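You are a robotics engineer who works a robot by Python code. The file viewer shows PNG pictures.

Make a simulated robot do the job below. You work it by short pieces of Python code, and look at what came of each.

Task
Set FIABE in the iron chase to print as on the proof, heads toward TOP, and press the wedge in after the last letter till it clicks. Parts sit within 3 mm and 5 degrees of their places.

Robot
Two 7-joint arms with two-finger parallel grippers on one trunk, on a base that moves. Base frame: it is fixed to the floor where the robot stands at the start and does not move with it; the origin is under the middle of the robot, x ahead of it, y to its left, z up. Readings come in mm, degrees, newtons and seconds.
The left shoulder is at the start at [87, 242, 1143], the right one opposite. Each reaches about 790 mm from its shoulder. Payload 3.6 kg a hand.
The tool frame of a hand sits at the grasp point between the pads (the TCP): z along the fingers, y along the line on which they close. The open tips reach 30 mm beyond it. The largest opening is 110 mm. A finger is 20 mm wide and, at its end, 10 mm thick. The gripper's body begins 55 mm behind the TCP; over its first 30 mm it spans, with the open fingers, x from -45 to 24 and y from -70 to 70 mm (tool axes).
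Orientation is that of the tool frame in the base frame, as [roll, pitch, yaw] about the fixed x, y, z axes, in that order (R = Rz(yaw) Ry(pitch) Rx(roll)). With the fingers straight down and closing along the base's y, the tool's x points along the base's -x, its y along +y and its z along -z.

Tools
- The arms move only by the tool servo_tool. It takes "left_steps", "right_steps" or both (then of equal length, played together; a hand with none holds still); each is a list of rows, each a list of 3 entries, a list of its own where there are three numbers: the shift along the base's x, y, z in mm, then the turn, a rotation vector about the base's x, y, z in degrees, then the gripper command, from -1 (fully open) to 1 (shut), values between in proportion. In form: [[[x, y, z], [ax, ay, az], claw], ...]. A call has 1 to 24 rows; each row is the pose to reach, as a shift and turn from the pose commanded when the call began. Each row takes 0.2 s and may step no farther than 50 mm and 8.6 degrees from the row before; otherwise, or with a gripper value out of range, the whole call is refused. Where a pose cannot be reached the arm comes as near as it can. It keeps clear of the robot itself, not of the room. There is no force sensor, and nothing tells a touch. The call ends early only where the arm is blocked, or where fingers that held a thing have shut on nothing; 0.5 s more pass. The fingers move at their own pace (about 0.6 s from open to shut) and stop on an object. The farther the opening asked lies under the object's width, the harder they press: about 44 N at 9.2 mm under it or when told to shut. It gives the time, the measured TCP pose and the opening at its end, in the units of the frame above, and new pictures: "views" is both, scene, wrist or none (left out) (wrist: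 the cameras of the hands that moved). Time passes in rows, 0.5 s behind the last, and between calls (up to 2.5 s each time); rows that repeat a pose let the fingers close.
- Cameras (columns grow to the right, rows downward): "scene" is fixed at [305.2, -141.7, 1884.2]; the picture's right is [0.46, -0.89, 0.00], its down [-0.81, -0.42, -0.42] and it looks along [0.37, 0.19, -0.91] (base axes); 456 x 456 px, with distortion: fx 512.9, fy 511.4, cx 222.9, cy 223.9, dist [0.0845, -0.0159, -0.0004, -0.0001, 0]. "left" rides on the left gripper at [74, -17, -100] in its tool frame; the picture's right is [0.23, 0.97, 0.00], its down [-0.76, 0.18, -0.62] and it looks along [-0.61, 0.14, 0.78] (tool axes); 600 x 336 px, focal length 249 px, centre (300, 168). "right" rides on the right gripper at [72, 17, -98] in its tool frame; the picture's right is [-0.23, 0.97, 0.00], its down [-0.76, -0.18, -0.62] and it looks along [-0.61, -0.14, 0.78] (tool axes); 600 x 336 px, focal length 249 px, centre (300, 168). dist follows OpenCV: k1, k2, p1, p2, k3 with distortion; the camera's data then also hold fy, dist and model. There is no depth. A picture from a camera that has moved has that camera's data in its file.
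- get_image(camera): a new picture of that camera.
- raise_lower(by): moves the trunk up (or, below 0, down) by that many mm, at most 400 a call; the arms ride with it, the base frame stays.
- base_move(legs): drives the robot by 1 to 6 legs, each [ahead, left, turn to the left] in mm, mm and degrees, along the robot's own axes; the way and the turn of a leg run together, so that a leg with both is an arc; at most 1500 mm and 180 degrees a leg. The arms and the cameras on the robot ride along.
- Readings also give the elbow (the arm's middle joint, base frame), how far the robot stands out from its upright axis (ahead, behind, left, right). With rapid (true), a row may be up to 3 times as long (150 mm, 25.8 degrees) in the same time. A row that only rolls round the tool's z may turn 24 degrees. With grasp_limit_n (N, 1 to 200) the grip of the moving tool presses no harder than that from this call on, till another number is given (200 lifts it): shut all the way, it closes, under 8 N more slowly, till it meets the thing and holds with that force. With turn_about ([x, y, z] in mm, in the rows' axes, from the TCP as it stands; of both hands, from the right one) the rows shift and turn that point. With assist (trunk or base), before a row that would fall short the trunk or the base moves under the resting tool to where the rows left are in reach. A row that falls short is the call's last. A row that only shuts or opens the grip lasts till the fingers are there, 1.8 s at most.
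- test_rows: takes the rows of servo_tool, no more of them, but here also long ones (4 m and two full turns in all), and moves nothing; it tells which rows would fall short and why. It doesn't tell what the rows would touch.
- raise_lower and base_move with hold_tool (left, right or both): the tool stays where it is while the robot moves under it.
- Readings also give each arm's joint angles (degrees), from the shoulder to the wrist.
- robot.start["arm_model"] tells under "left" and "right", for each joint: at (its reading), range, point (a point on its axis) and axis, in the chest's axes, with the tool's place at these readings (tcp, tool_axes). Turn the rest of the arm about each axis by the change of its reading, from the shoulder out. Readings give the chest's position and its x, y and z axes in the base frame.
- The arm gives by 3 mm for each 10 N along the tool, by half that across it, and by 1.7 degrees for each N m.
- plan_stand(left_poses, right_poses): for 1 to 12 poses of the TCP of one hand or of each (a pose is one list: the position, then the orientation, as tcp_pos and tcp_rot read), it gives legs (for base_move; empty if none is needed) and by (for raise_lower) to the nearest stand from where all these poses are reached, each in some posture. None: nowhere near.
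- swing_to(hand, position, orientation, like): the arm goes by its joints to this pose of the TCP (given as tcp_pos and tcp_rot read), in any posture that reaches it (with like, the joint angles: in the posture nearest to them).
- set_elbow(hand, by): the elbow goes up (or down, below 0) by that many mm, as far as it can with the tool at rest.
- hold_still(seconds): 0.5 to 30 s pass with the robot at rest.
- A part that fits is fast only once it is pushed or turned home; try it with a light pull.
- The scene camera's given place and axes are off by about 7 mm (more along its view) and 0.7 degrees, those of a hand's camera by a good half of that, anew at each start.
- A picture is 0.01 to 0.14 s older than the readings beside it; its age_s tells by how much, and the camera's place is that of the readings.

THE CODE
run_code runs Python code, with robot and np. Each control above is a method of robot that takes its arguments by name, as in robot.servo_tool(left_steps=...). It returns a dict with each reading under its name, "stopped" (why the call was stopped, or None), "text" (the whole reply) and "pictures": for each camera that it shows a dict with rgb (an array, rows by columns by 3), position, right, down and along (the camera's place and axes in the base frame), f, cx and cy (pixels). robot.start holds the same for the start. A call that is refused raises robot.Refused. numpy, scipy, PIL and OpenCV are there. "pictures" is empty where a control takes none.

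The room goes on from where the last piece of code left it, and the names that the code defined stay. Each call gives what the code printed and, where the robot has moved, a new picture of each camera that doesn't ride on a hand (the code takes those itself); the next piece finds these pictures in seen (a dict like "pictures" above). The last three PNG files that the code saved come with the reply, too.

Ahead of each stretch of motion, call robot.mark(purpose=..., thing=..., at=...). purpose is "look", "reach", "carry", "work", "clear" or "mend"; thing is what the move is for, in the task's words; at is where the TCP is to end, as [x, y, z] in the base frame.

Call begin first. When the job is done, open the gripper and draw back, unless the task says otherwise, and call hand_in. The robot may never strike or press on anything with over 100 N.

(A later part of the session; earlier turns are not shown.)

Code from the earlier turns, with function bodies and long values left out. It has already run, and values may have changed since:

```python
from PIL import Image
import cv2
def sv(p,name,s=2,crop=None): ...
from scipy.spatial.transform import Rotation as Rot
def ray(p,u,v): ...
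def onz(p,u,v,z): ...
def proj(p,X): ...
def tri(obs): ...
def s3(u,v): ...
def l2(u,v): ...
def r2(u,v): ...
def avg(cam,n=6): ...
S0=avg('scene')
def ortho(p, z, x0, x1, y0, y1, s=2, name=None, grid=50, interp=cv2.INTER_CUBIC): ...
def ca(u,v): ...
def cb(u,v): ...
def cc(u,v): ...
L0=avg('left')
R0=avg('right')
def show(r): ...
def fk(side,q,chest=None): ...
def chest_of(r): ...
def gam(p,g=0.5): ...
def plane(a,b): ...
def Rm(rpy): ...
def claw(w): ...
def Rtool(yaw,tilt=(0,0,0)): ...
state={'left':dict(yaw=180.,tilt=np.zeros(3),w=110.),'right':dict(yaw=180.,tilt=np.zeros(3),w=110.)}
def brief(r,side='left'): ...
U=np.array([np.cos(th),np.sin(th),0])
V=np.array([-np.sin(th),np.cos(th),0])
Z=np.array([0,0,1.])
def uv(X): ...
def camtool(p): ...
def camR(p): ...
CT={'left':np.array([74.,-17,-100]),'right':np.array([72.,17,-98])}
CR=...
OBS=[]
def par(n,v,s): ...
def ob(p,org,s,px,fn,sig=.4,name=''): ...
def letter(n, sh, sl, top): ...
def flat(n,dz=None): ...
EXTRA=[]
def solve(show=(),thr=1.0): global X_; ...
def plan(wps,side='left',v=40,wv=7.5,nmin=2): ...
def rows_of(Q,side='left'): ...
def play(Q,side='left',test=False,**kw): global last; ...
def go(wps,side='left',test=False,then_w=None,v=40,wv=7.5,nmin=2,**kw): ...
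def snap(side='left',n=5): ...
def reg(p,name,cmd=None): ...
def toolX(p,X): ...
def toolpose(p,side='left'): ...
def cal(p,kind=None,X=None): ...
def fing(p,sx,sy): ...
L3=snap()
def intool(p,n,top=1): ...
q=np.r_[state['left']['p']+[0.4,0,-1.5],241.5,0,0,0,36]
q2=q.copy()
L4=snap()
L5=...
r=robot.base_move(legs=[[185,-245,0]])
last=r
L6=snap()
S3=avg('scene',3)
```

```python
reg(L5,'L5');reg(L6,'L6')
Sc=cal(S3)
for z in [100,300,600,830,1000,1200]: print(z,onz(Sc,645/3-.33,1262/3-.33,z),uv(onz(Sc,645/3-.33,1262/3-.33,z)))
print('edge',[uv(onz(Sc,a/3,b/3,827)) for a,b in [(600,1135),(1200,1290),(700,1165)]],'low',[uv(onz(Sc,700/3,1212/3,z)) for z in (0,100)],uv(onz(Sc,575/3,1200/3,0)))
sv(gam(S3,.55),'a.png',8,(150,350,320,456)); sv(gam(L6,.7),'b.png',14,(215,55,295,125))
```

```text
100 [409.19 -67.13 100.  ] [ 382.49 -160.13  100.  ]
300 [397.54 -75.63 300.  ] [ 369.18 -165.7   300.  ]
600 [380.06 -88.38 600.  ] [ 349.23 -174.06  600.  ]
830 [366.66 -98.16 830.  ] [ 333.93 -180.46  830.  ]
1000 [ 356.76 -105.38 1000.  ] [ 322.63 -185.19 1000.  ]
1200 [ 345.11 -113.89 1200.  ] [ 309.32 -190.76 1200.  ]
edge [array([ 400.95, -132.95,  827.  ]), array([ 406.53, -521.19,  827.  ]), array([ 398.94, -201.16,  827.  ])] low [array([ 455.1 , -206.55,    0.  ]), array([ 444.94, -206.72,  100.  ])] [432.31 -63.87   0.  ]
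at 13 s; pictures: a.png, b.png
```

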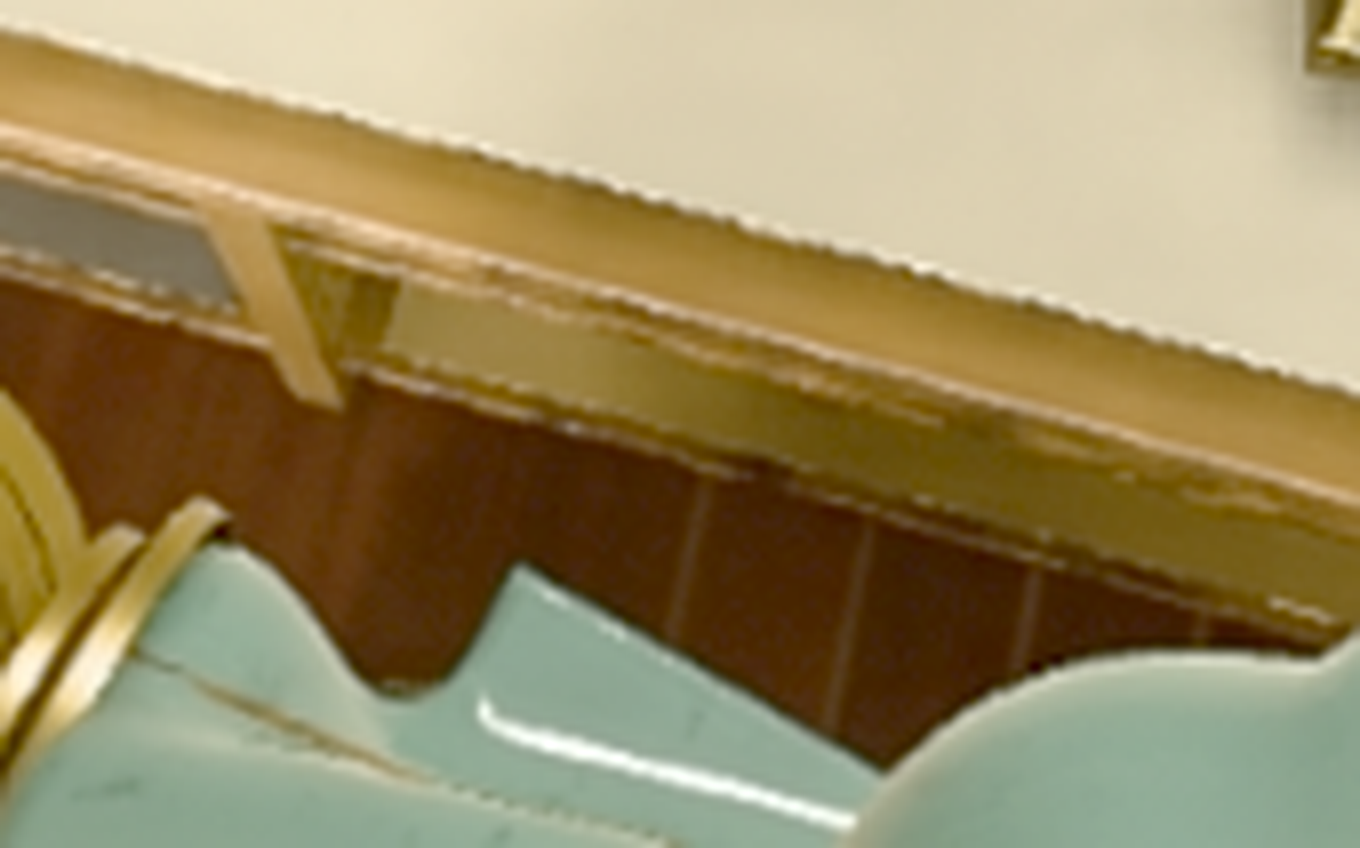

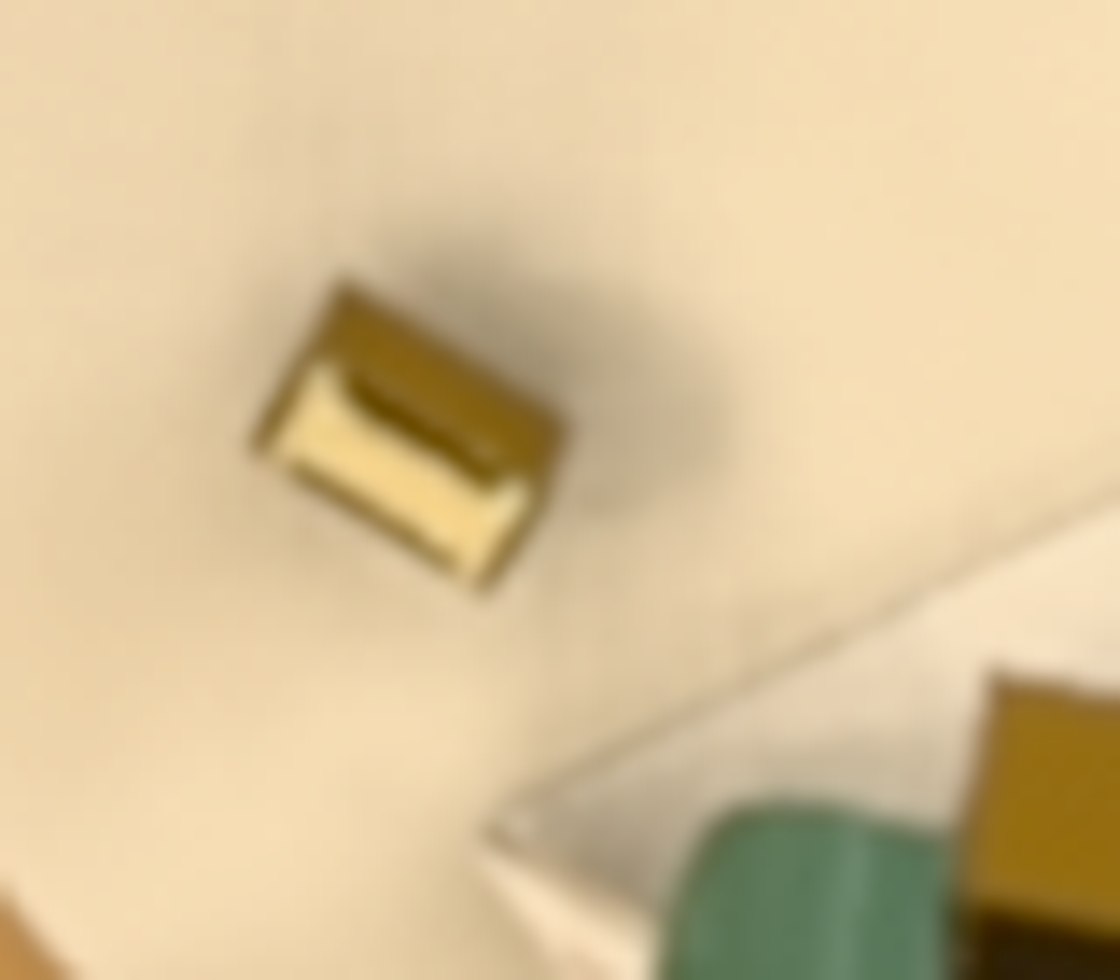

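```python
r=robot.base_move(legs=[[56,-61,0]]); last=r; print(r['text'])
L7=snap(); reg(L7,'L7'); sv(L7,'a.png',2)
def cardview(p,name):
    q=cal(p); b=893*U+13*V+829*Z; up=(786-893)*U+(1010-829)*Z; L=np.linalg.norm(up); up/=L
    s=3; a,h=np.meshgrid(np.arange(-10*s,310*s)/s,L+10-np.arange(int((L+20)*s))/s)
    Pt=b+a[...,None]*V+h[...,None]*up; m=proj(q,Pt.reshape(-1,3)).reshape(a.shape+(2,)).astype(np.float32)
    Image.fromarray(cv2.remap(p['rgb'],m[...,0],m[...,1],cv2.INTER_CUBIC)).save(name)
cardview(L7,'b.png')
```

```text
clock: 14.4
left_tcp_pos: [814.5, 80.6, 1093.2]
left_tcp_rot: [179.8, -0.1, -118.4]
left_gripper_width: 27.3
left_joint angles: [128.6, 47.3, -111.0, 68.7, 148.0, -119.7, 121.2]
left_elbow: [533.0, 146.5, 1240.4]
right_tcp_pos: [588.3, -525.1, 1149.9]
right_tcp_rot: [-179.9, -0.1, -179.8]
right_gripper_width: 110.1
right_joint angles: [127.3, 54.7, -77.4, 125.4, -108.1, 137.1, -154.1]
right_elbow: [509.6, -782.2, 1239.4]
trunk travel left (down, up): [-259.0, 504.0]
robot x, y, heading: [240.4, -306.4, 0.2]
stands out: [636.0, 323.0, 523.0, 546.0]
chest position: [308.0, -307.4, 1146.4]
chest axes: [[0.9824, 0.0029, -0.1869], [-0.003, 1.0, -0.0003], [0.1869, 0.0008, 0.9824]]
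tool by camera [ 814.57   80.96 1094.57] [ 179.84   -0.14 -118.24] minus cmd [ 239.57 -304.04   -0.43] uv [ 811.16 -110.02 1094.57]
at 14 s; pictures: scene, a.png, b.png
```

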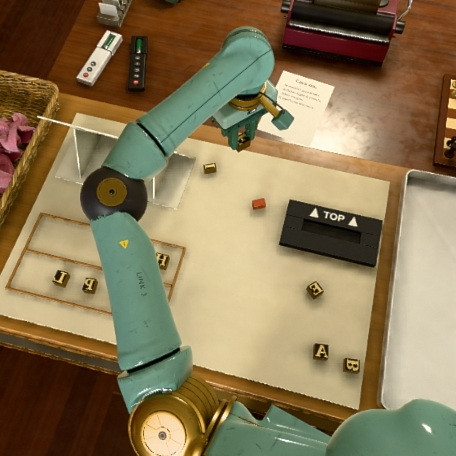

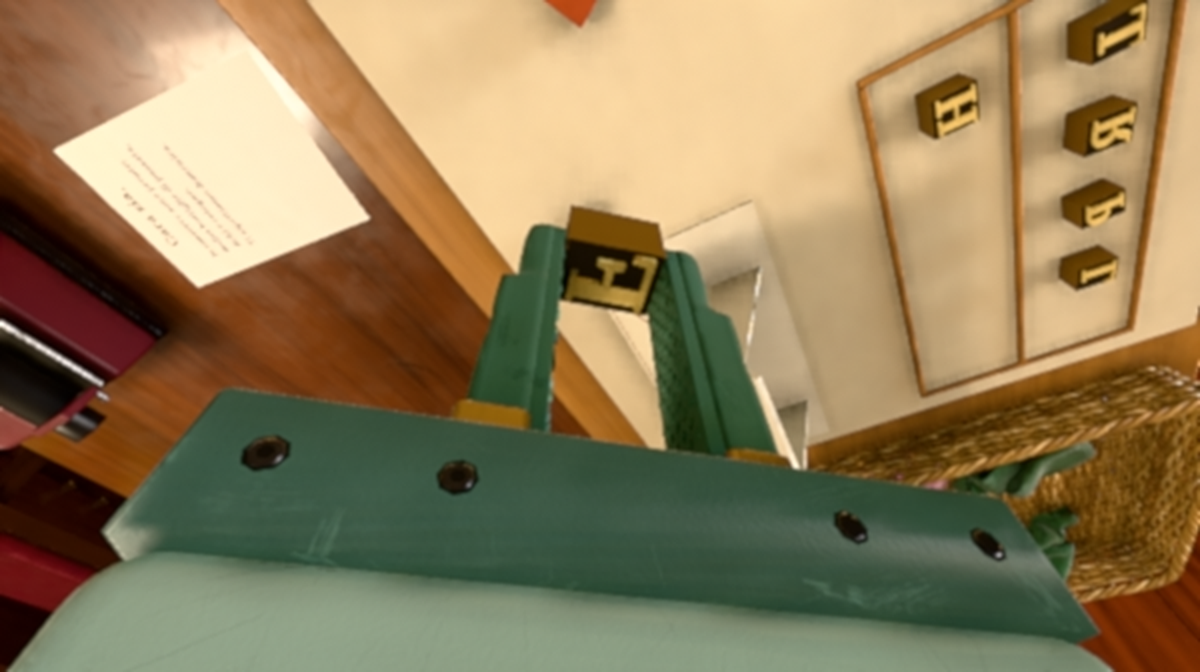

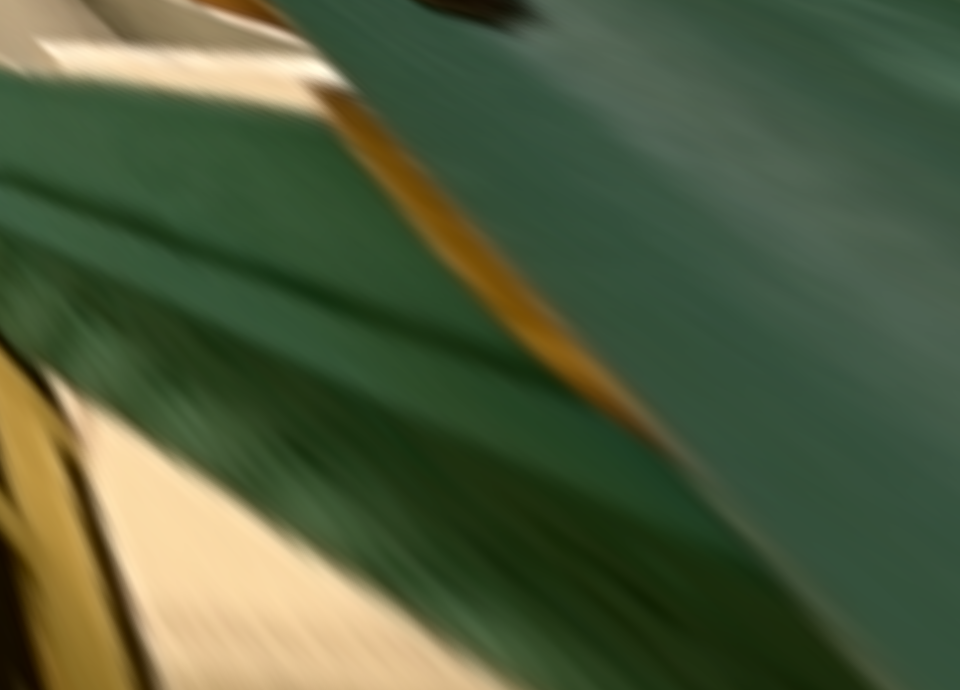

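```python
cardview(L6,'a.png')
state['left'].update(p=np.array([814.6,80.8,1094.5]),yaw=241.7)
def simcam(p,yaw,tilt=(0,0,0)):
    R=Rtool(yaw,tilt).as_matrix(); e=X_['left']; M=R@Rot.from_rotvec(np.radians(e[3:])).as_matrix()@CR['left']
    return dict(position=np.array(p)+R@(CT['left']+e[:3]),right=M[:,0],down=M[:,1],along=M[:,2],f=248.9,cx=299.5,cy=167.5)
def W(u,v,z): return u*U+v*V+z*Z
cardpts=[W(860,30,885),W(860,290,885),W(800,30,985),W(800,290,985)]
for (u,v,z,y) in [(811,-130,1090,225),(811,-140,1090,210),(811,-150,1085,195),(811,-160,1080,180),(811,-180,1070,165),(830,-120,1095,200),(830,-130,1095,180)]:
    c=simcam(W(u,v,z),y); print(u,v,z,y,round((c['position']-W(893,13,829))@(0.861*U+.509*Z)),proj(c,cardpts).round().tolist())
sv(gam(L6,.8),'b.png',7,(370,0,600,200)); sv(gam(L7,.8),'c.png',7,(370,0,600,210))
```

```text
811 -130 1090 225 67 [[353.0, 158.0], [435.0, 232.0], [413.0, 180.0], [499.0, 268.0]]
811 -140 1090 210 56 [[385.0, 146.0], [496.0, 205.0], [452.0, 158.0], [584.0, 234.0]]
811 -150 1085 195 47 [[419.0, 127.0], [571.0, 164.0], [498.0, 126.0], [702.0, 179.0]]
811 -160 1080 180 41 [[455.0, 97.0], [666.0, 94.0], [550.0, 74.0], [888.0, 71.0]]
811 -180 1070 165 38 [[504.0, 50.0], [824.0, -35.0], [635.0, -12.0], [1346.0, -210.0]]
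830 -120 1095 200 70 [[397.0, 114.0], [539.0, 164.0], [470.0, 108.0], [654.0, 179.0]]
830 -130 1095 180 65 [[431.0, 77.0], [642.0, 75.0], [510.0, 43.0], [849.0, 39.0]]
at 14 s; pictures: a.png, b.png, c.png
```

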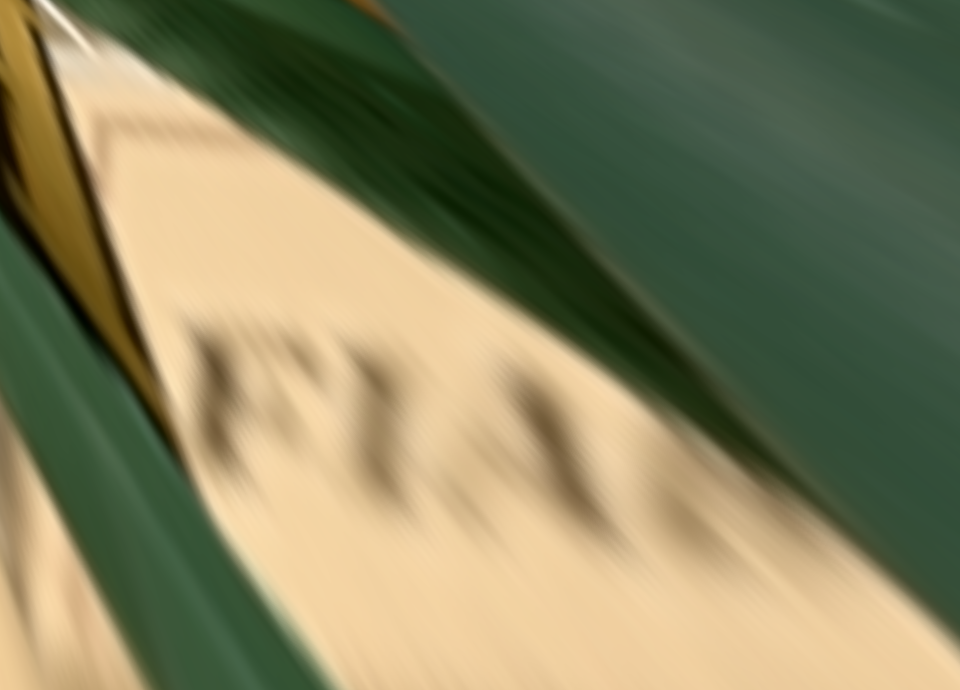

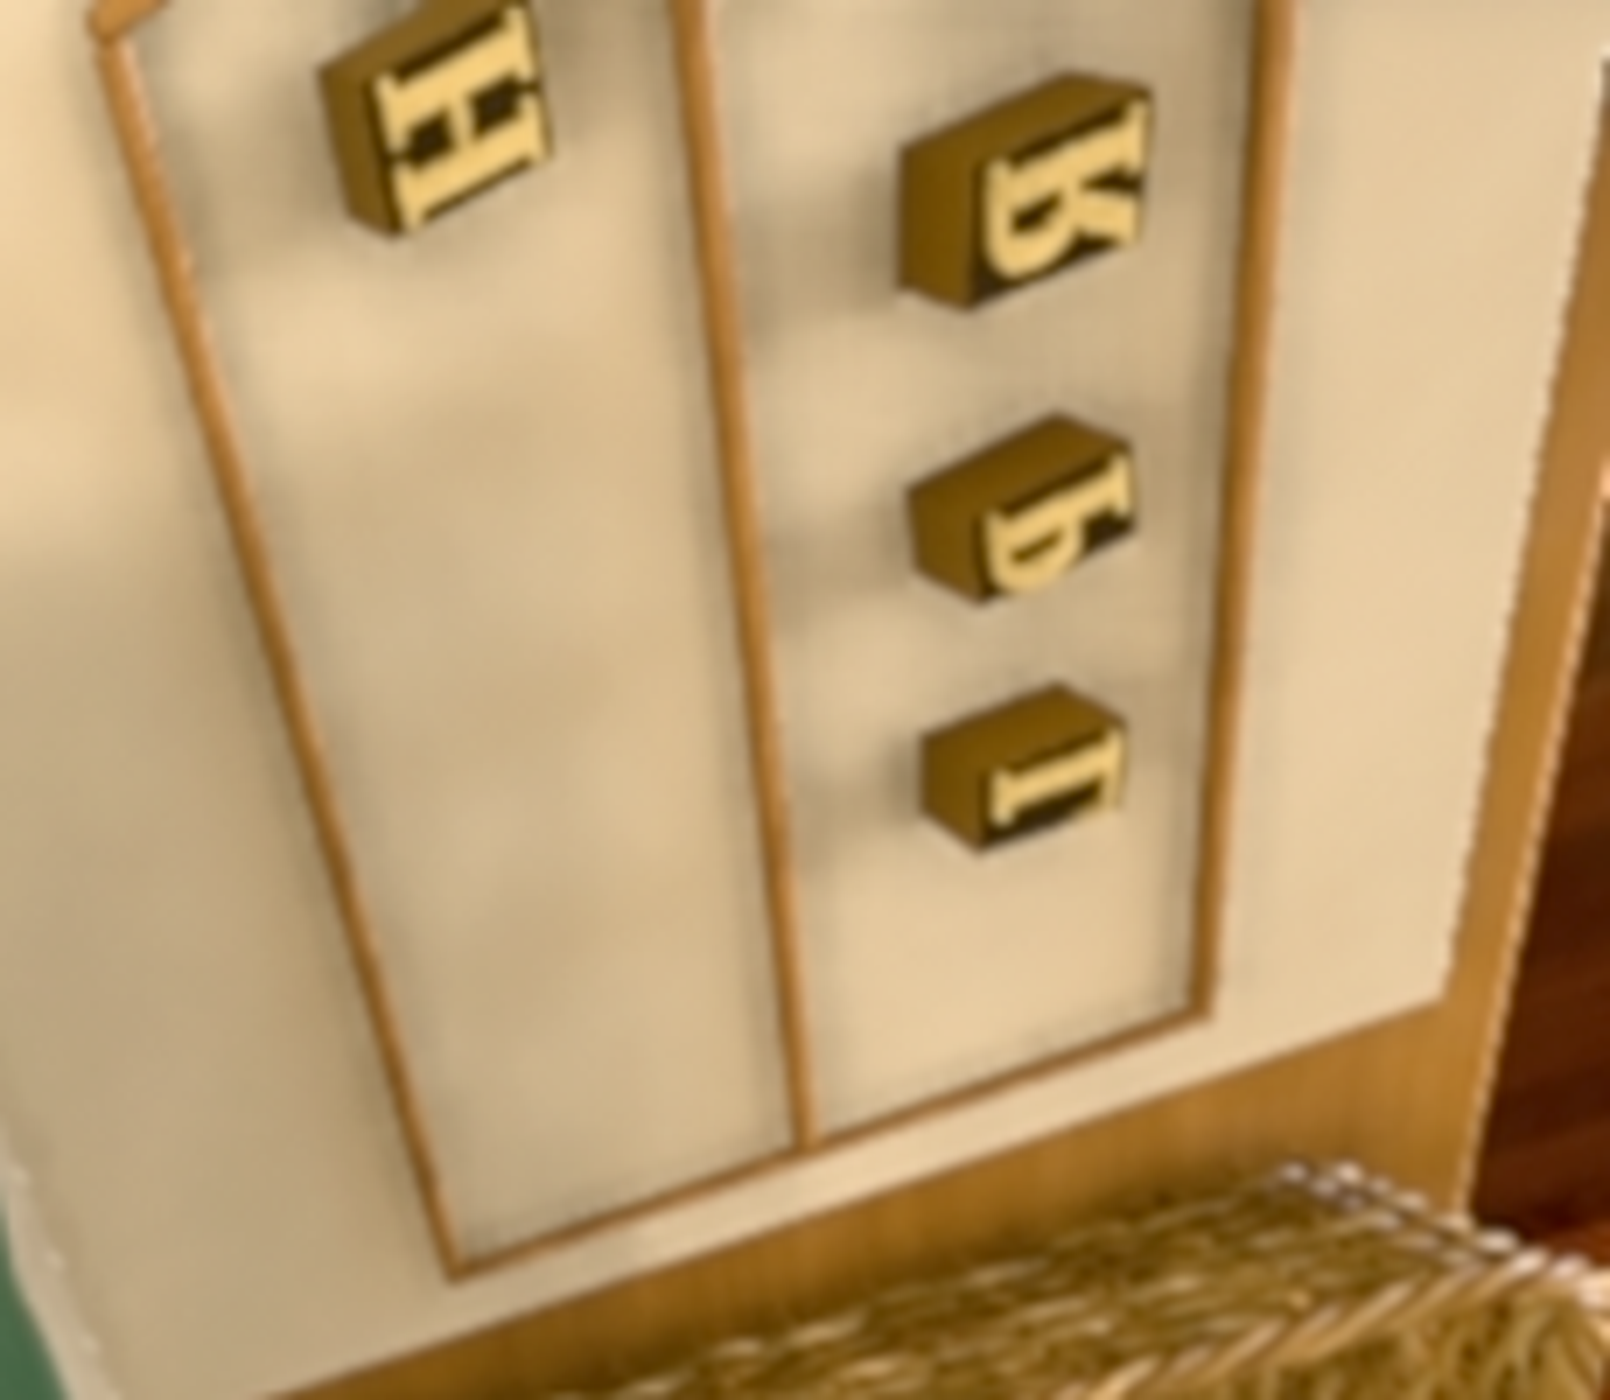

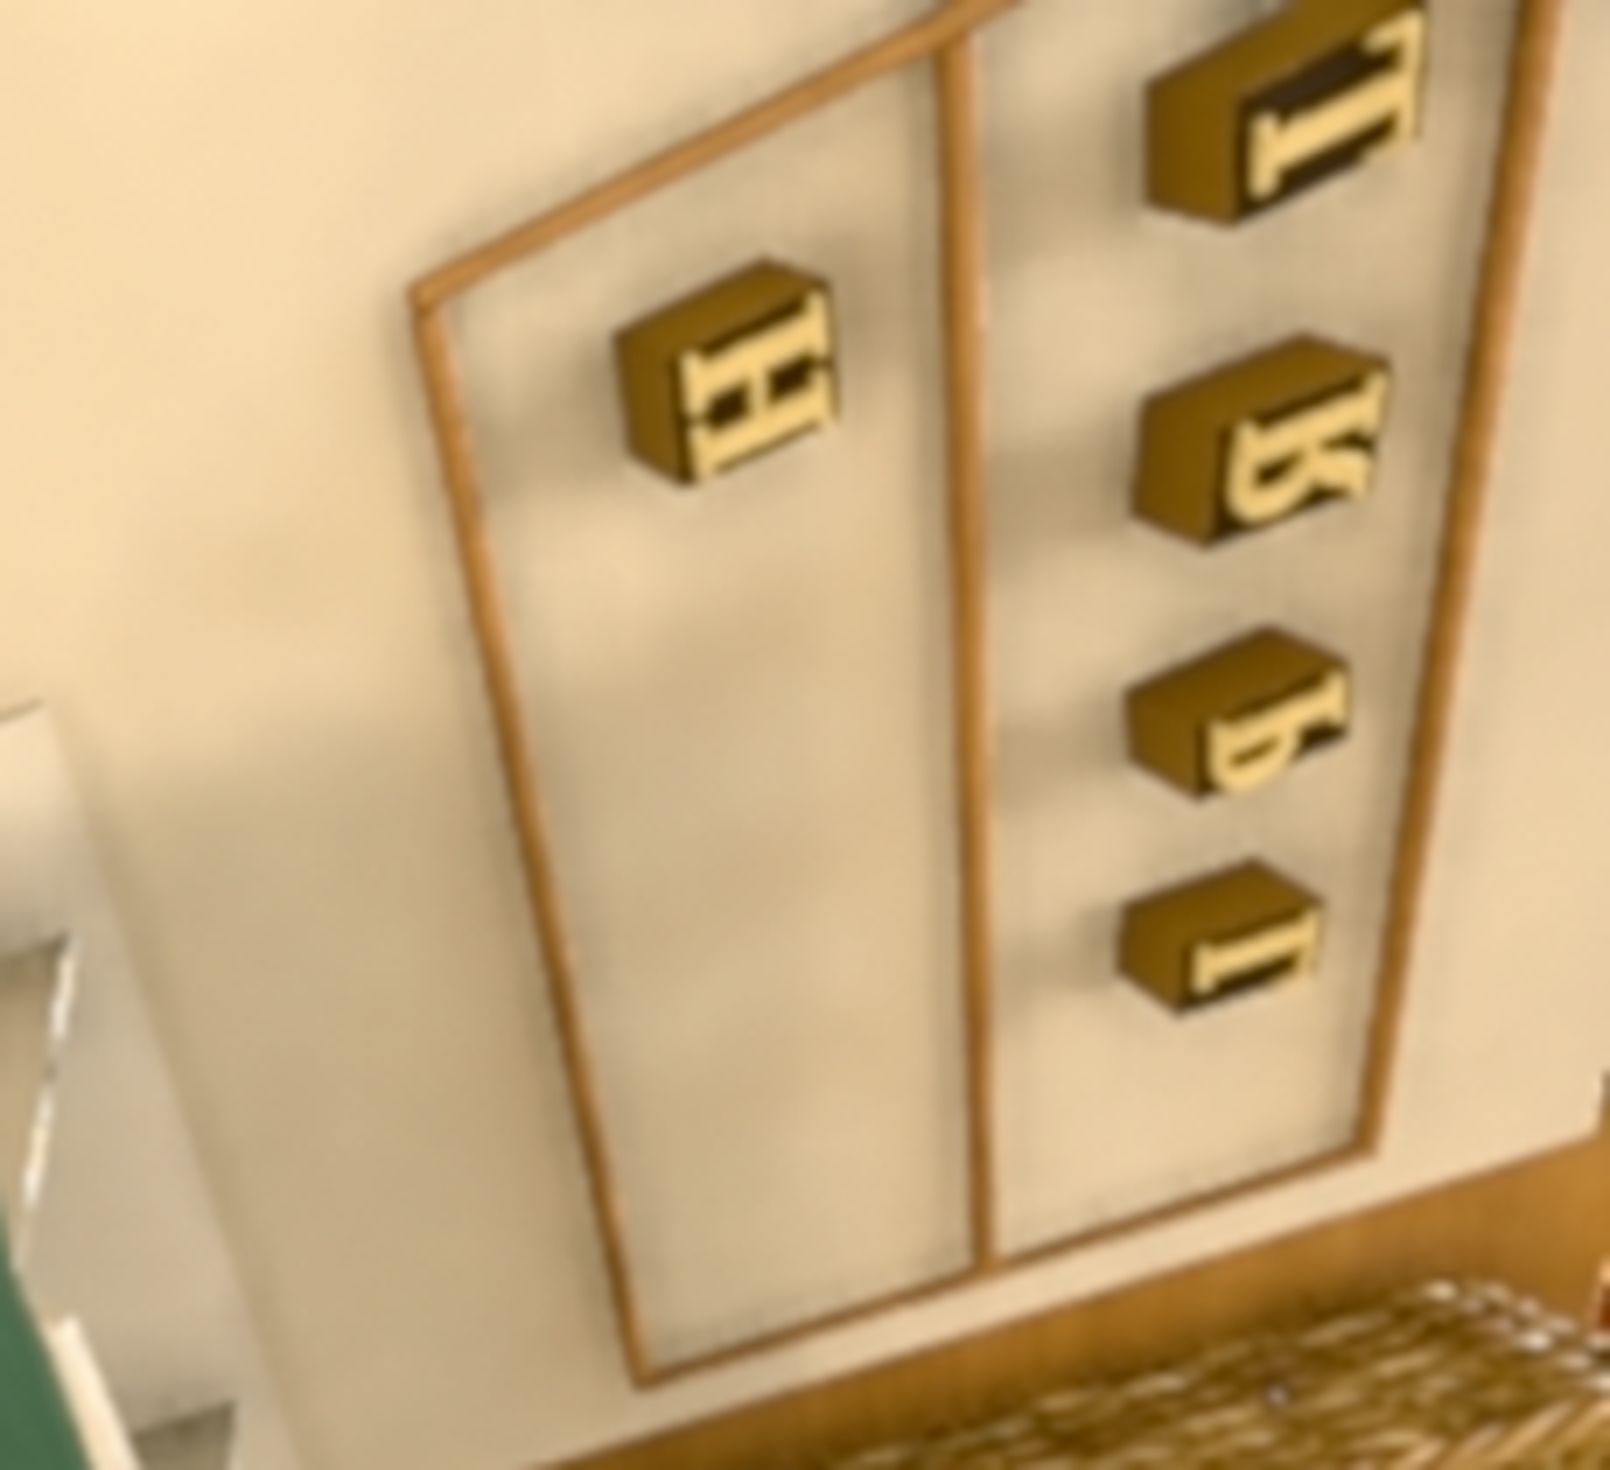

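```python
par('Hl',[598,153,13.5,25],[20,20,10,5]); par('R',[497,197,13.5,25],[20,20,10,5]); par('I',[849,173,123,12],[20,20,10,5])
for px,a in [((316,69),(1,-1,0)),((350,213),(1,1,0)),((394,242),(1,1,1)),((556,160),(-1,1,1))]: ob(L6,(370,0),7,px,letter('Hl',*a),.5,'H6')
for px,a in [((899,151),(1,-1,0)),((897,284),(1,1,0)),((966,313),(1,1,1)),((1074,68),(-1,-1,0)),((1156,89),(-1,-1,1))]: ob(L6,(370,0),7,px,letter('R',*a),.5,'R6')
for px,a in [((612,333),(1,-1,0)),((630,455),(1,1,0)),((683,491),(1,1,1)),((765,255),(-1,-1,0)),((833,285),(-1,-1,1))]: ob(L7,(370,0),7,px,letter('Hl',*a),.5,'H7')
for px,a in [((1139,402),(1,-1,0)),((1130,516),(1,1,0)),((1204,551),(1,1,1)),((1304,331),(-1,-1,0)),((1393,360),(-1,-1,1))]: ob(L7,(370,0),7,px,letter('R',*a),.5,'R7')
for px,a in [((1144,86),(-1,1,0)),((1144,208),(-1,-1,0)),((1228,229),(-1,-1,1))]: ob(L7,(370,0),7,px,letter('T',*a),.5,'T7')
for px,a in [((421,196),(-1,-1,0)),((511,194),(-1,1,0)),((417,317),(1,-1,1)),((510,315),(1,1,1))]: ob(L0,(250,70),6,px,letter('R',*a),.5,'R0')
for px,a in [((202,466),(-1,-1,0)),((286,464),(-1,1,0))]: ob(L0,(250,70),6,px,letter('Hl',*a),.5,'H0')
ob(L6,(370,0),7,(83,18),flat('c2','zc'),.8);ob(L6,(370,0),7,(448,1288),flat('c3','zc'),.6);ob(L6,(370,0),7,(1214,1018),flat('c4','zc'),.6)
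ob(L7,(370,0),7,(406,287),flat('c2','zc'),.8);ob(L7,(370,0),7,(636,1392),flat('c3','zc'),.6);ob(L7,(370,0),7,(1378,1153),flat('c4','zc'),.6)
for px,a in [((343,277),(-1,1,0)),((572,420),(1,1,0)),((487,599),(1,-1,1)),((248,448),(-1,-1,1))]: ob(L6,(215,55),14,px,letter('I',*a),.4,'I6')
for px,a in [((1098,388),(1,-1,1)),((1172,373),(-1,-1,1)),((1181,431),(-1,1,0)),((1107,445),(1,1,0))]: ob(S0,(20,100),6,px,letter('I',*a),.4,'Is')
# chase: centre x,y, heading; top height above mat, slot half sizes, outer half sizes, floor height
par('ch',[828,-140,13.4],[20,20,3]); par('cht',14,4); par('slot',[14,64],[2,4]); par('cho',[54,104],[4,4]); par('chf',2,3)
def chase(su,sv_,kind='slot',lev='top'):
    def f(X):
        x,y,h=X['ch']; h=np.radians(h); a=np.array([np.cos(h),np.sin(h),0]); b=np.array([-a[1],a[0],0])
        z=X['zm'][0]+{'top':X['cht'][0],'floor':X['chf'][0],'mat':0}[lev]
        return np.array([x,y,z])+np.outer(np.atleast_1d(su),a)*X[kind][0]+np.outer(np.atleast_1d(sv_),b)*X[kind][1]
    return f
for px,a in [((383,324),(1,1)),((1076,487),(1,-1)),((1056,626),(-1,-1)),((355,453),(-1,1)),((213,88),(1,1,'cho')),((1329,342),(1,-1,'cho')),((82,634),(-1,1,'cho','mat')),((1226,906),(-1,-1,'cho','mat')),((1247,878),(-1,-1,'cho'))]: ob(S0,(272,192),12,px,chase(*a),.4,'chs')
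solve(['scene','left','zm','H','body','fin','I','ch','cht','slot','cho'])
print(uv(np.r_[X_['ch'][:2],0]),uv(np.r_[X_['I'][:2],0]))
robot.mark(purpose='carry',thing='letter F',at=[840,-192,876])
go([dict(p=W(812,-140,1088),yaw=208)])
L8=snap(); reg(L8,'L8'); sv(L8,'a.png',2); cardview(L8,'b.png')
```

```text
scene [-0.36 -2.4  -4.35 -0.01 -0.47  0.01] +- [4.36 4.27 3.28 0.22 0.22 0.12]
left [-0.09 -2.87  2.58 -0.33 -0.21  0.27] +- [0.46 0.25 0.87 0.09 0.13 0.08]
zm [829.5] +- [1.1]
H [21.] +- [0.28]
body [27.02] +- [0.15]
fin [ 9.6   0.63 30.11] +- [0.1  0.19 0.68]
I [850.07 173.03 129.61  12.75] +- [0.74 0.71 1.04 0.57]
ch [ 830.07 -142.5    12.93] +- [1.57 1.07 0.23]
cht [14.94] +- [1.87]
slot [13.97 64.41] +- [0.51 0.49]
cho [ 54.76 104.69] +- [0.62 0.51]
rms 0.3 [(46, 'F2', [0.3, -1.1])]
[ 774.45 -330.99    0.  ] [867.03 -28.68   0.  ]
t 15.9 stopped None [823.9, 51.5, 1086.9] [179.8, -0.2, -152.0] w 27.3 q [123.1, 45.2, -102.7, 69.2, 146.0, -123.0, 93.8] elbow [551.3, 138.8, 1229.0] chest [308.1, -307.5, 1146.4]
left joints allow a turn about the tool's z of [290.0, -100.0]
tool by camera [ 824.2    51.48 1087.85] [ 179.74   -0.18 -151.93] minus cmd [ 1.86 -0.51 -0.15] uv [ 813.69 -140.93 1087.85]
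at 16 s; pictures: scene, a.png, b.png
```

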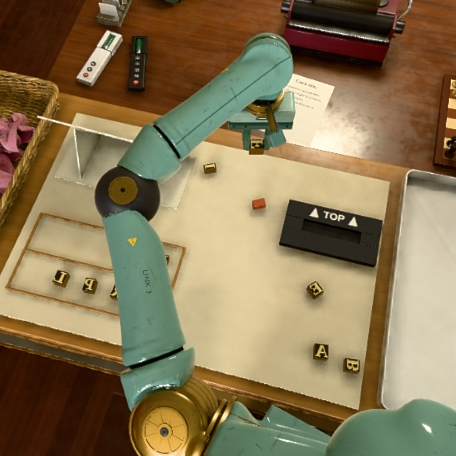

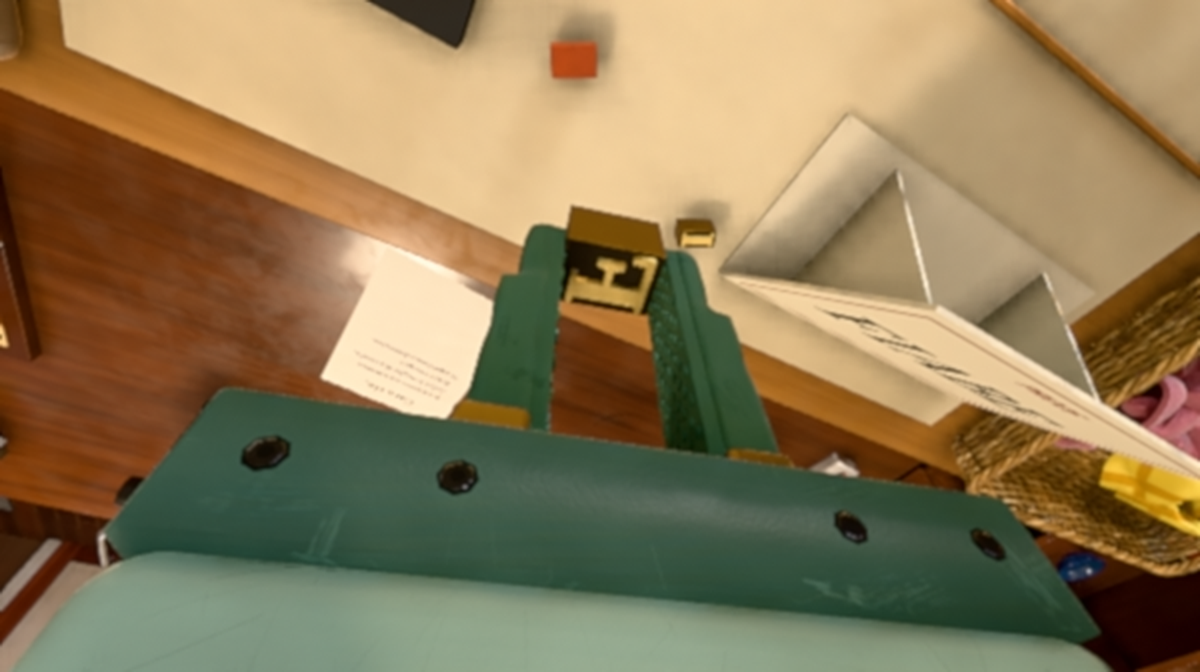

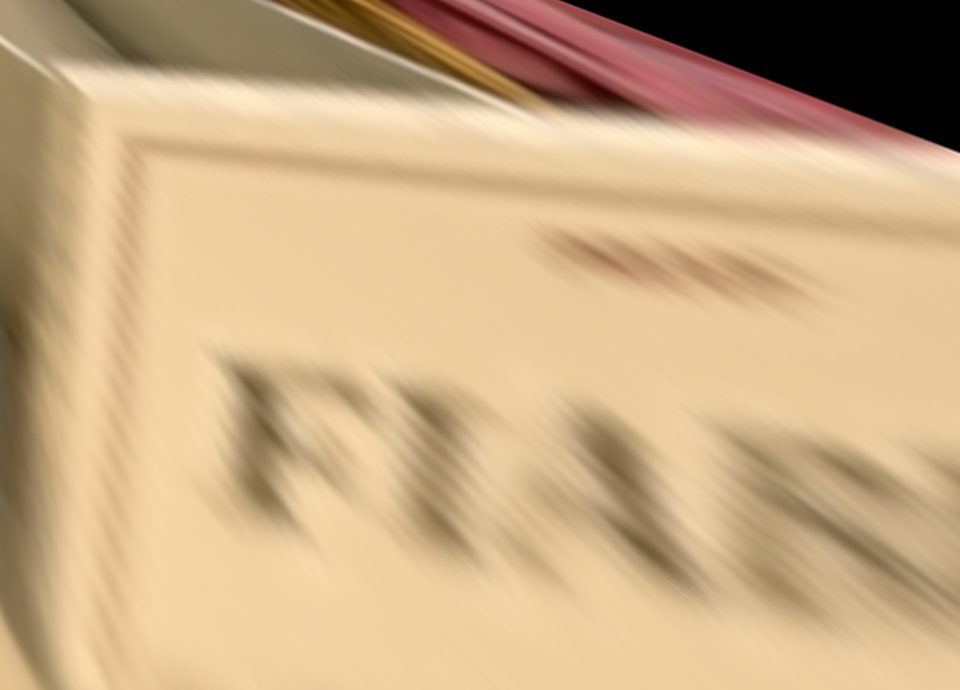

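```python
wp=[dict(p=W(780,-345,975),yaw=118),dict(p=W(774,-378,925),yaw=103)]
go(wp,test=True)
go(wp)
L9=snap(); reg(L9,'L9'); sv(gam(L9,.6),'a.png',2); sv(gam(L9,.45),'b.png',7,(215,0,405,200)); sv(gam(L8,.8),'c.png',6,(210,0,490,170))
```

```text
15 every row is in reach
t 19.4 stopped None [840.3, -188.1, 924.3] [179.9, -0.2, 103.1] w 27.3 q [92.3, 18.8, -80.3, 68.9, 117.8, -114.7, 10.0] elbow [627.1, 11.2, 1102.2] chest [308.0, -307.4, 1146.4]
left joints allow a turn about the tool's z of [200.0, -190.0]
tool by camera [ 839.3  -189.95  924.61] [179.92  -0.09 103.07] minus cmd [-1.23 -1.62 -0.39] uv [ 772.43 -379.29  924.61]
at 19 s; pictures: scene, a.png, b.png, c.png
```

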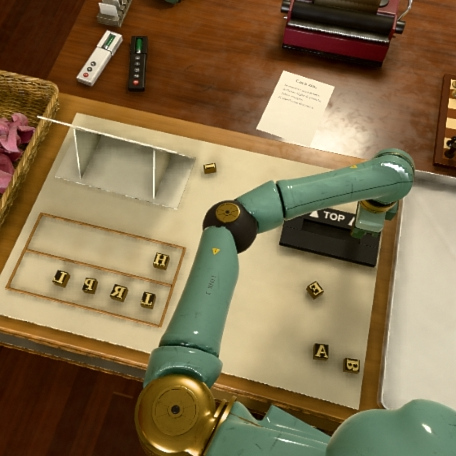

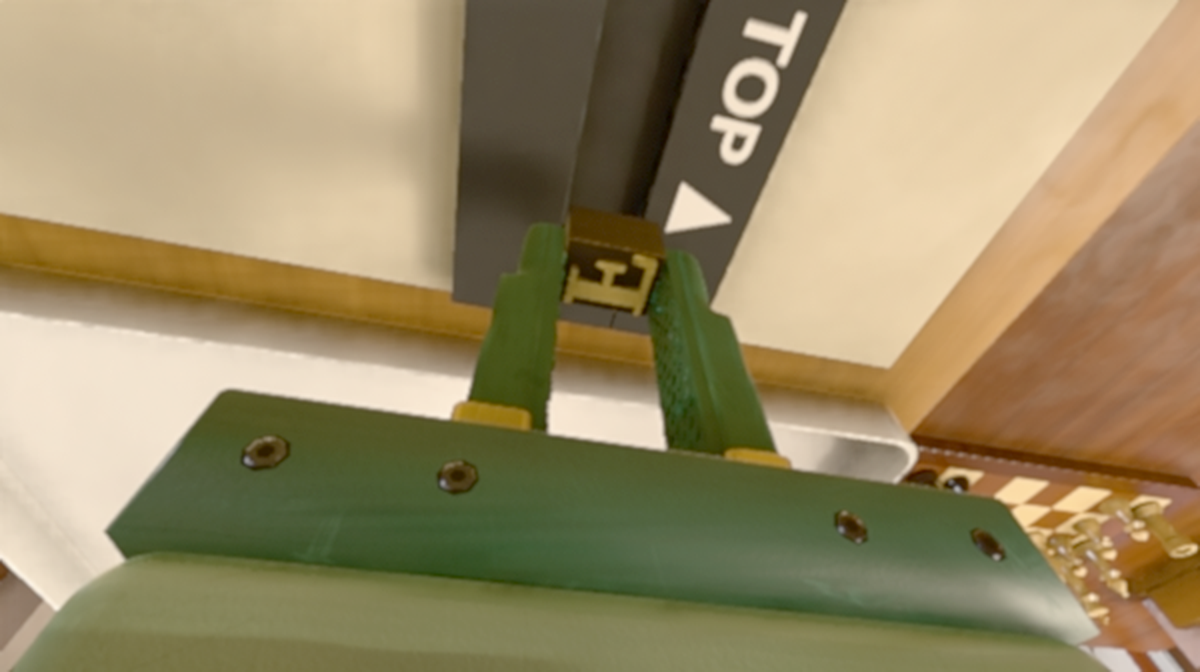

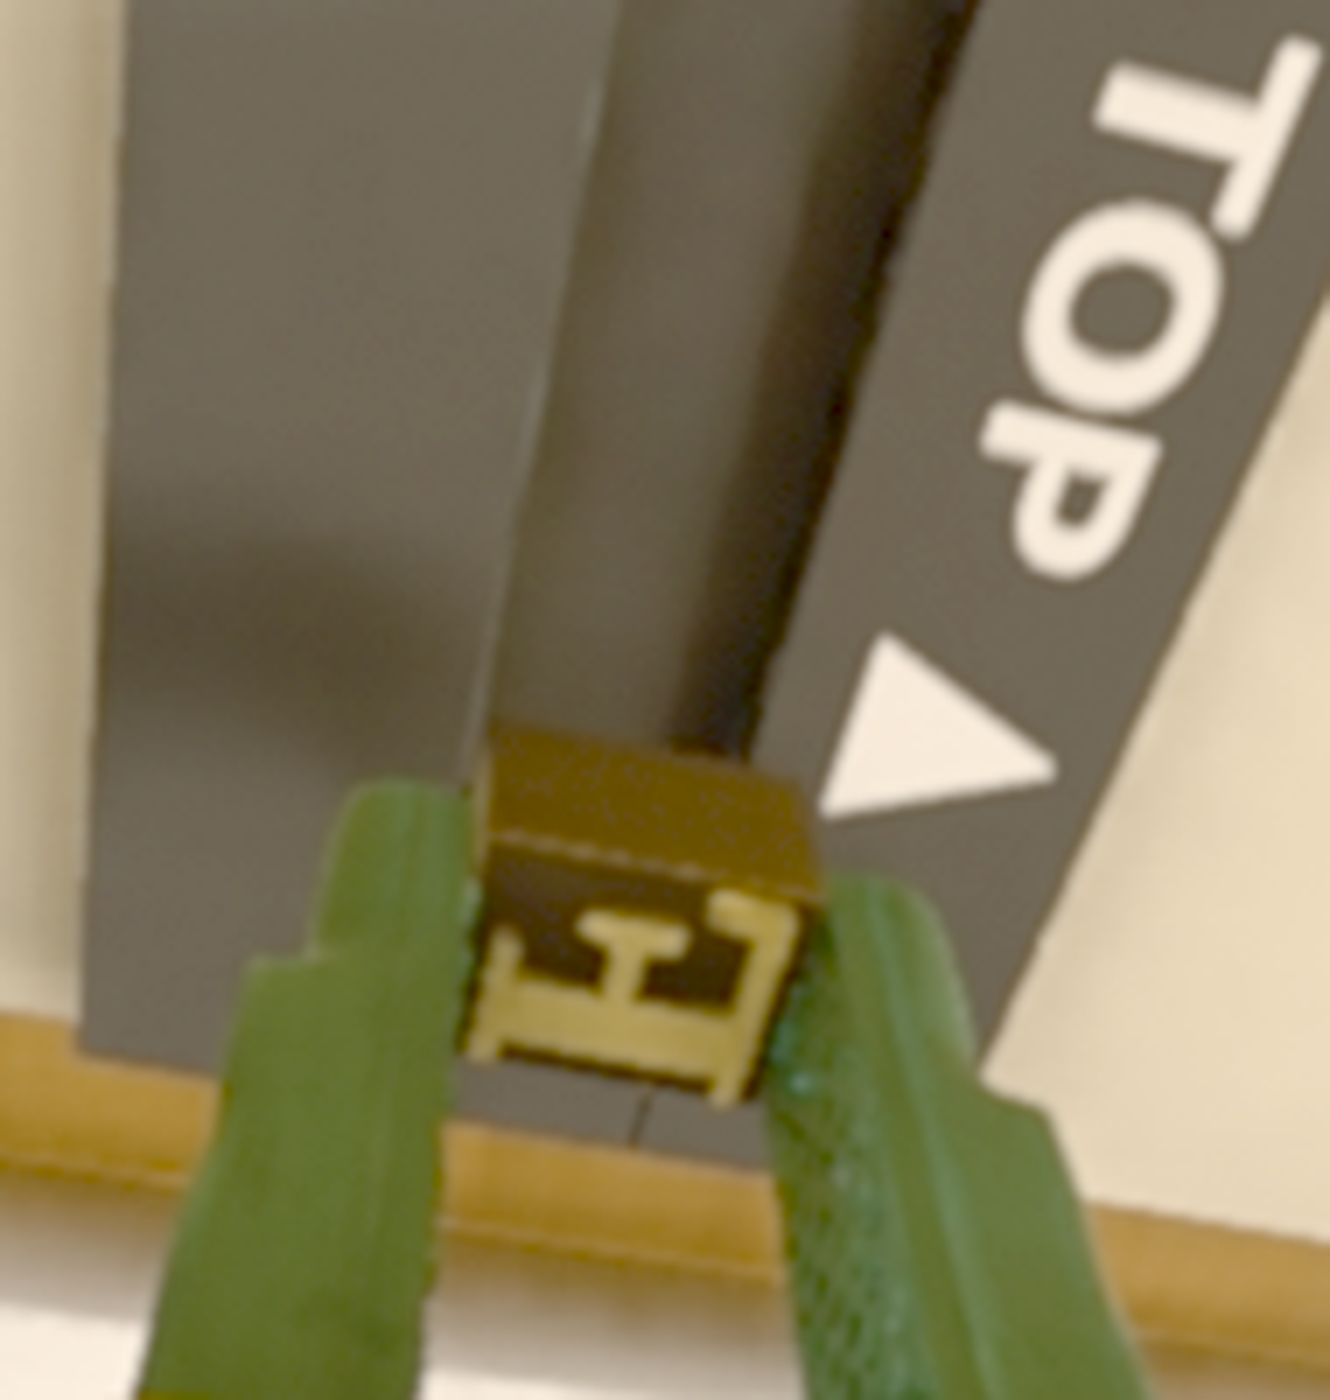

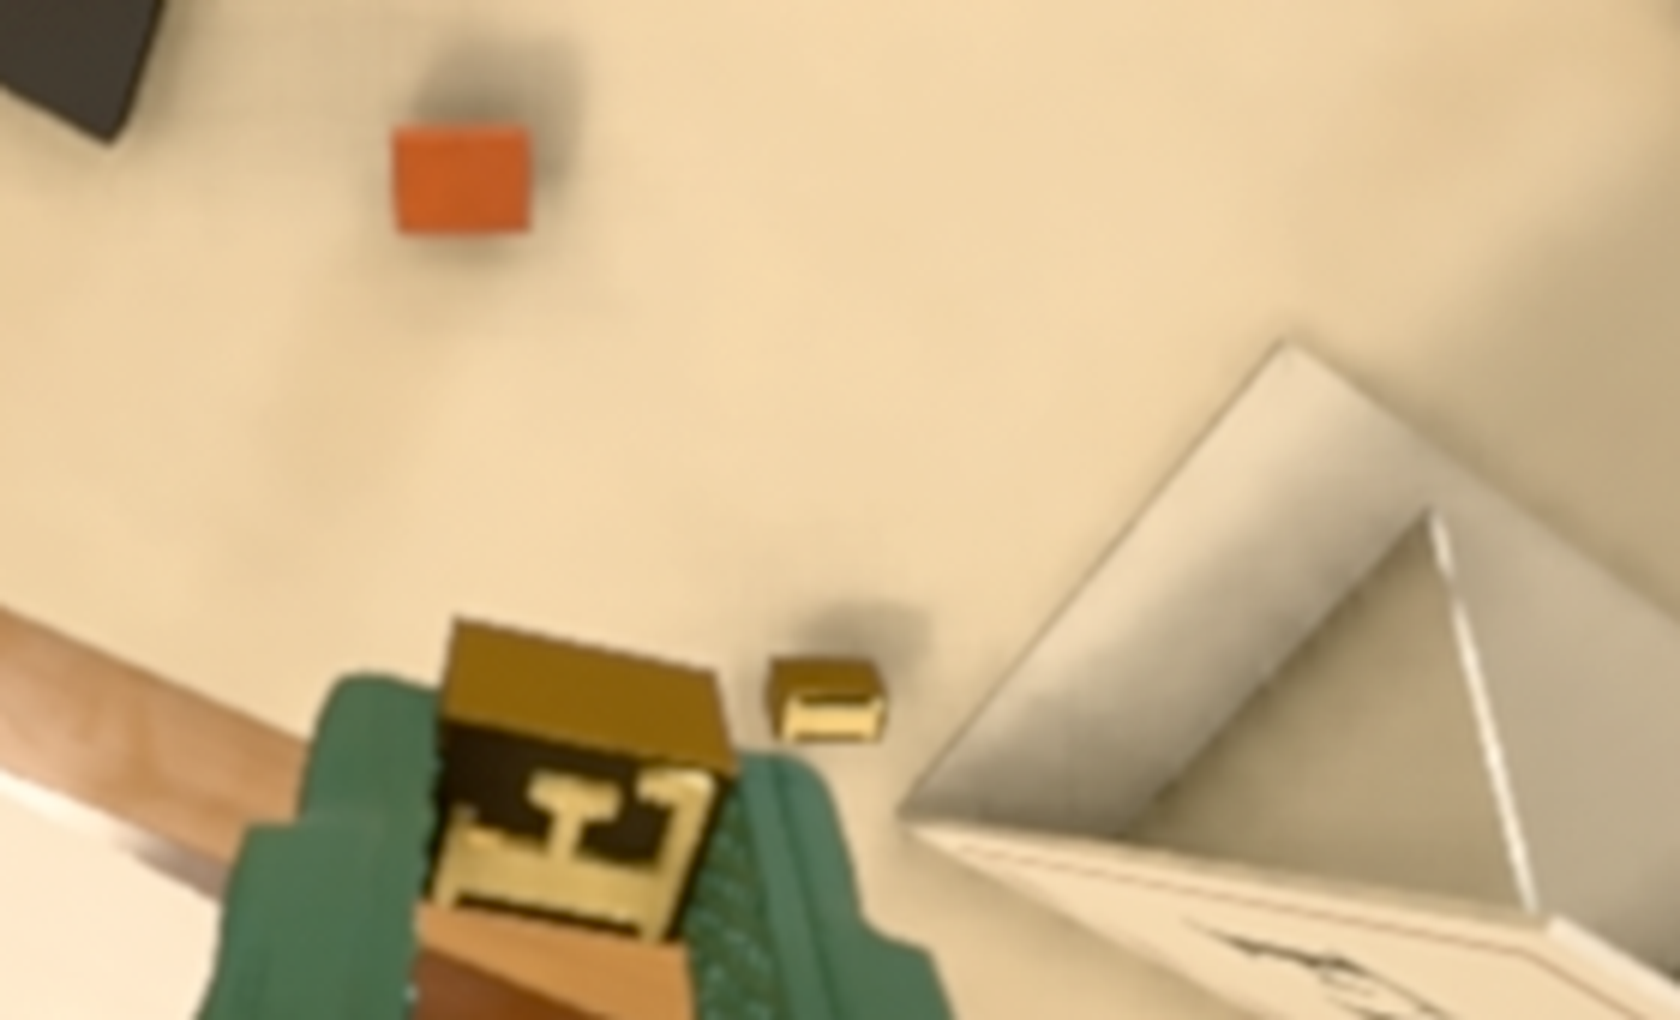

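```python
from scipy.ndimage import map_coordinates, gaussian_filter1d
def edge(p,a,b,rng=2.5,sign=0,ch=None,nseg=2,g=.6):
    """refine the edge between pixel points a,b; returns one point per segment"""
    I=(p['rgb']/255.)**g; I=I.mean(2) if ch is None else I@np.array(ch)
    a=np.array(a,float);b=np.array(b,float);d=(b-a)/np.linalg.norm(b-a);n=np.array([-d[1],d[0]]);out=[]
    o=np.arange(-rng-2,rng+2.01,.1)
    for k in range(nseg):
        t=np.linspace(k/nseg,(k+1)/nseg,30); Pt=a+t[:,None,None]*(b-a)+o[None,:,None]*n
        pr=map_coordinates(I,[Pt[...,1],Pt[...,0]],order=1,mode='nearest').mean(0); gr=gaussian_filter1d(pr,5,order=1)
        gr=np.abs(gr) if sign==0 else gr*sign; gr[np.abs(o)>rng]=-1
        out.append(a+t.mean()*(b-a)+o[np.argmax(gr)]*n)
    return out
def obl(p,org,s,a,b,fn,sig=.3,name='',**kw):
    a=np.array(org)+(np.array(a)+.5)/s-.5;b=np.array(org)+(np.array(b)+.5)/s-.5
    for e in edge(p,a,b,**kw): OBS.append((p,e,fn,sig,name))
o9=((215,0),7)
obl(L9,*o9,(127,30),(82,990),chase([-1,-1],[-1,1],'cho'),name='near out')
obl(L9,*o9,(1320,310),(1000,1040),chase([1,1],[-1,1],'cho'),name='far out')
obl(L9,*o9,(975,20),(756,740),chase([1,1],[-1,1]),name='far in')
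obl(L9,*o9,(620,20),(484,710),chase([-1,-1],[-1,1]),name='near in',sig=.8)
obl(L9,*o9,(100,1053),(205,1073),chase([-1,1],[-1,-1],'cho'),name='end out',nseg=1)
obl(L9,*o9,(470,1119),(750,1167),chase([-1,1],[-1,-1],'cho'),name='end out',nseg=1)
ob(L9,*o9,(640,1120),chase([1,1],[-1,1]),.4,'seam')
for n_,a,b in [('t1',(884,626),(906,397)),('t2',(1064,772),(988,286)),('t3',(816,823),(1036,417))]:
    par(n_,onz(cal(S0),272+b[0]/12,192+b[1]/12,844)[:2],20); ob(L9,*o9,a,flat(n_,'cht'),.4,n_); ob(S0,(272,192),12,b,flat(n_,'cht'),.6,n_)
par('O',[862,-135],20); ob(L9,*o9,(1122,309),flat('O','cht'),.3,'O'); ob(S0,(272,192),12,(741,298),flat('O','cht'),.2,'O')
par('m2',[1015,-213],20); ob(L9,(0,0),2,(888,369),flat('m2'),.6,'m2'); ob(L8,(0,0),2,(66,47),flat('m2'),.6,'m2'); ob(S0,(240,180),8,(1200,14),flat('m2'),.4,'m2')
o8=((210,0),6)
ob(L8,*o8,(110,149),chase(1,1,'cho'),.4,'ch8')
for px,a in [((770,657),(-1,1,0)),((874,659),(1,1,0)),((879,743),(1,-1,1)),((773,743),(-1,-1,1))]: ob(L8,*o8,px,letter('I',*a),.4,'I8')
def held(p,n,wn,sx,sy,top):
    def f(X):
        t,R=toolX(p,X); e=X[n]
        return t+R@(e[:3]+Rot.from_rotvec(np.radians(e[3:])).apply([sx*X[wn][3]/2,sy*X['body'][0]/2,(1-top)*X['H'][0]]))
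    return f
par('hF',[0,0,23.5,0,0,0],[1,.15,1,.5,1,.5])
for px,a in [((410,420),(1,-1,1)),((993,533),(1,1,1)),((427,210),(1,-1,0)),((947,322),(1,1,0)),((868,868),(-1,1,1))]: ob(L4,(250,85),12,px,held(L4,'hF','F',*a),.3,'hF')
EXTRA.append(lambda X:(held(L4,'hF','F',0,0,0)(X)[2]-X['zm'][0])/.2)
solve(['scene','left','zm','H','body','fin','I','ch','cht','slot','cho','hF','nL9'])
def inch(Pt):
    x,y,h=X_['ch']; h=np.radians(h); d=np.array(Pt)-[x,y,X_['zm'][0]+X_['cht'][0]]
    return np.array([d[0]*np.cos(h)+d[1]*np.sin(h),-d[0]*np.sin(h)+d[1]*np.cos(h),d[2]])
print('bottom of F in chase',inch(held(L9,'hF','F',0,0,0)(X_)))
print('card top',uv(tri([(cal(L8),210+1552/6-.5,922/6-.5),(cal(R0),440+868/6-.5,40+1276/6-.5),(cal(L7),757/2-.25,378/2-.25)])[0]),'bottom',uv(onz(cal(L8),210+900/6-.5,812/6-.5,831)))
```

```text
scene [-1.48 -0.55 -1.1  -0.17 -0.47 -0.04] +- [3.92 3.63 2.37 0.17 0.2  0.08]
left [-0.07 -2.89  2.1  -0.34 -0.06  0.33] +- [0.41 0.21 0.7  0.07 0.11 0.06]
zm [829.1] +- [0.79]
H [21.07] +- [0.26]
body [27.15] +- [0.12]
fin [ 9.65  0.81 30.37] +- [0.1  0.16 0.62]
I [850.56 172.07 129.47  12.97] +- [0.51 0.48 0.81 0.45]
ch [ 829.95 -143.99   13.02] +- [0.5  0.55 0.13]
cht [17.02] +- [0.98]
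slot [14.82 64.52] +- [0.17 0.46]
cho [ 54.8 105. ] +- [0.29 0.35]
hF [ 0.31  0.04 23.09  0.23  1.08  0.02] +- [0.35 0.11 0.7  0.34 0.54 0.3 ]
nL9 [ 0.24  0.38 -0.13  0.01 -0.03  0.01] +- [0.47 0.49 0.46 0.07 0.07 0.07]
rms 0.3 [(46, 'F2', [0.3, -1.0])]
bottom of F in chase [ -0.88 -45.79  34.2 ]
card top [ 790.43   15.13 1006.9 ] bottom [889.06  11.44 831.  ]
at 19 s; pictures: none, as the robot has not moved
```

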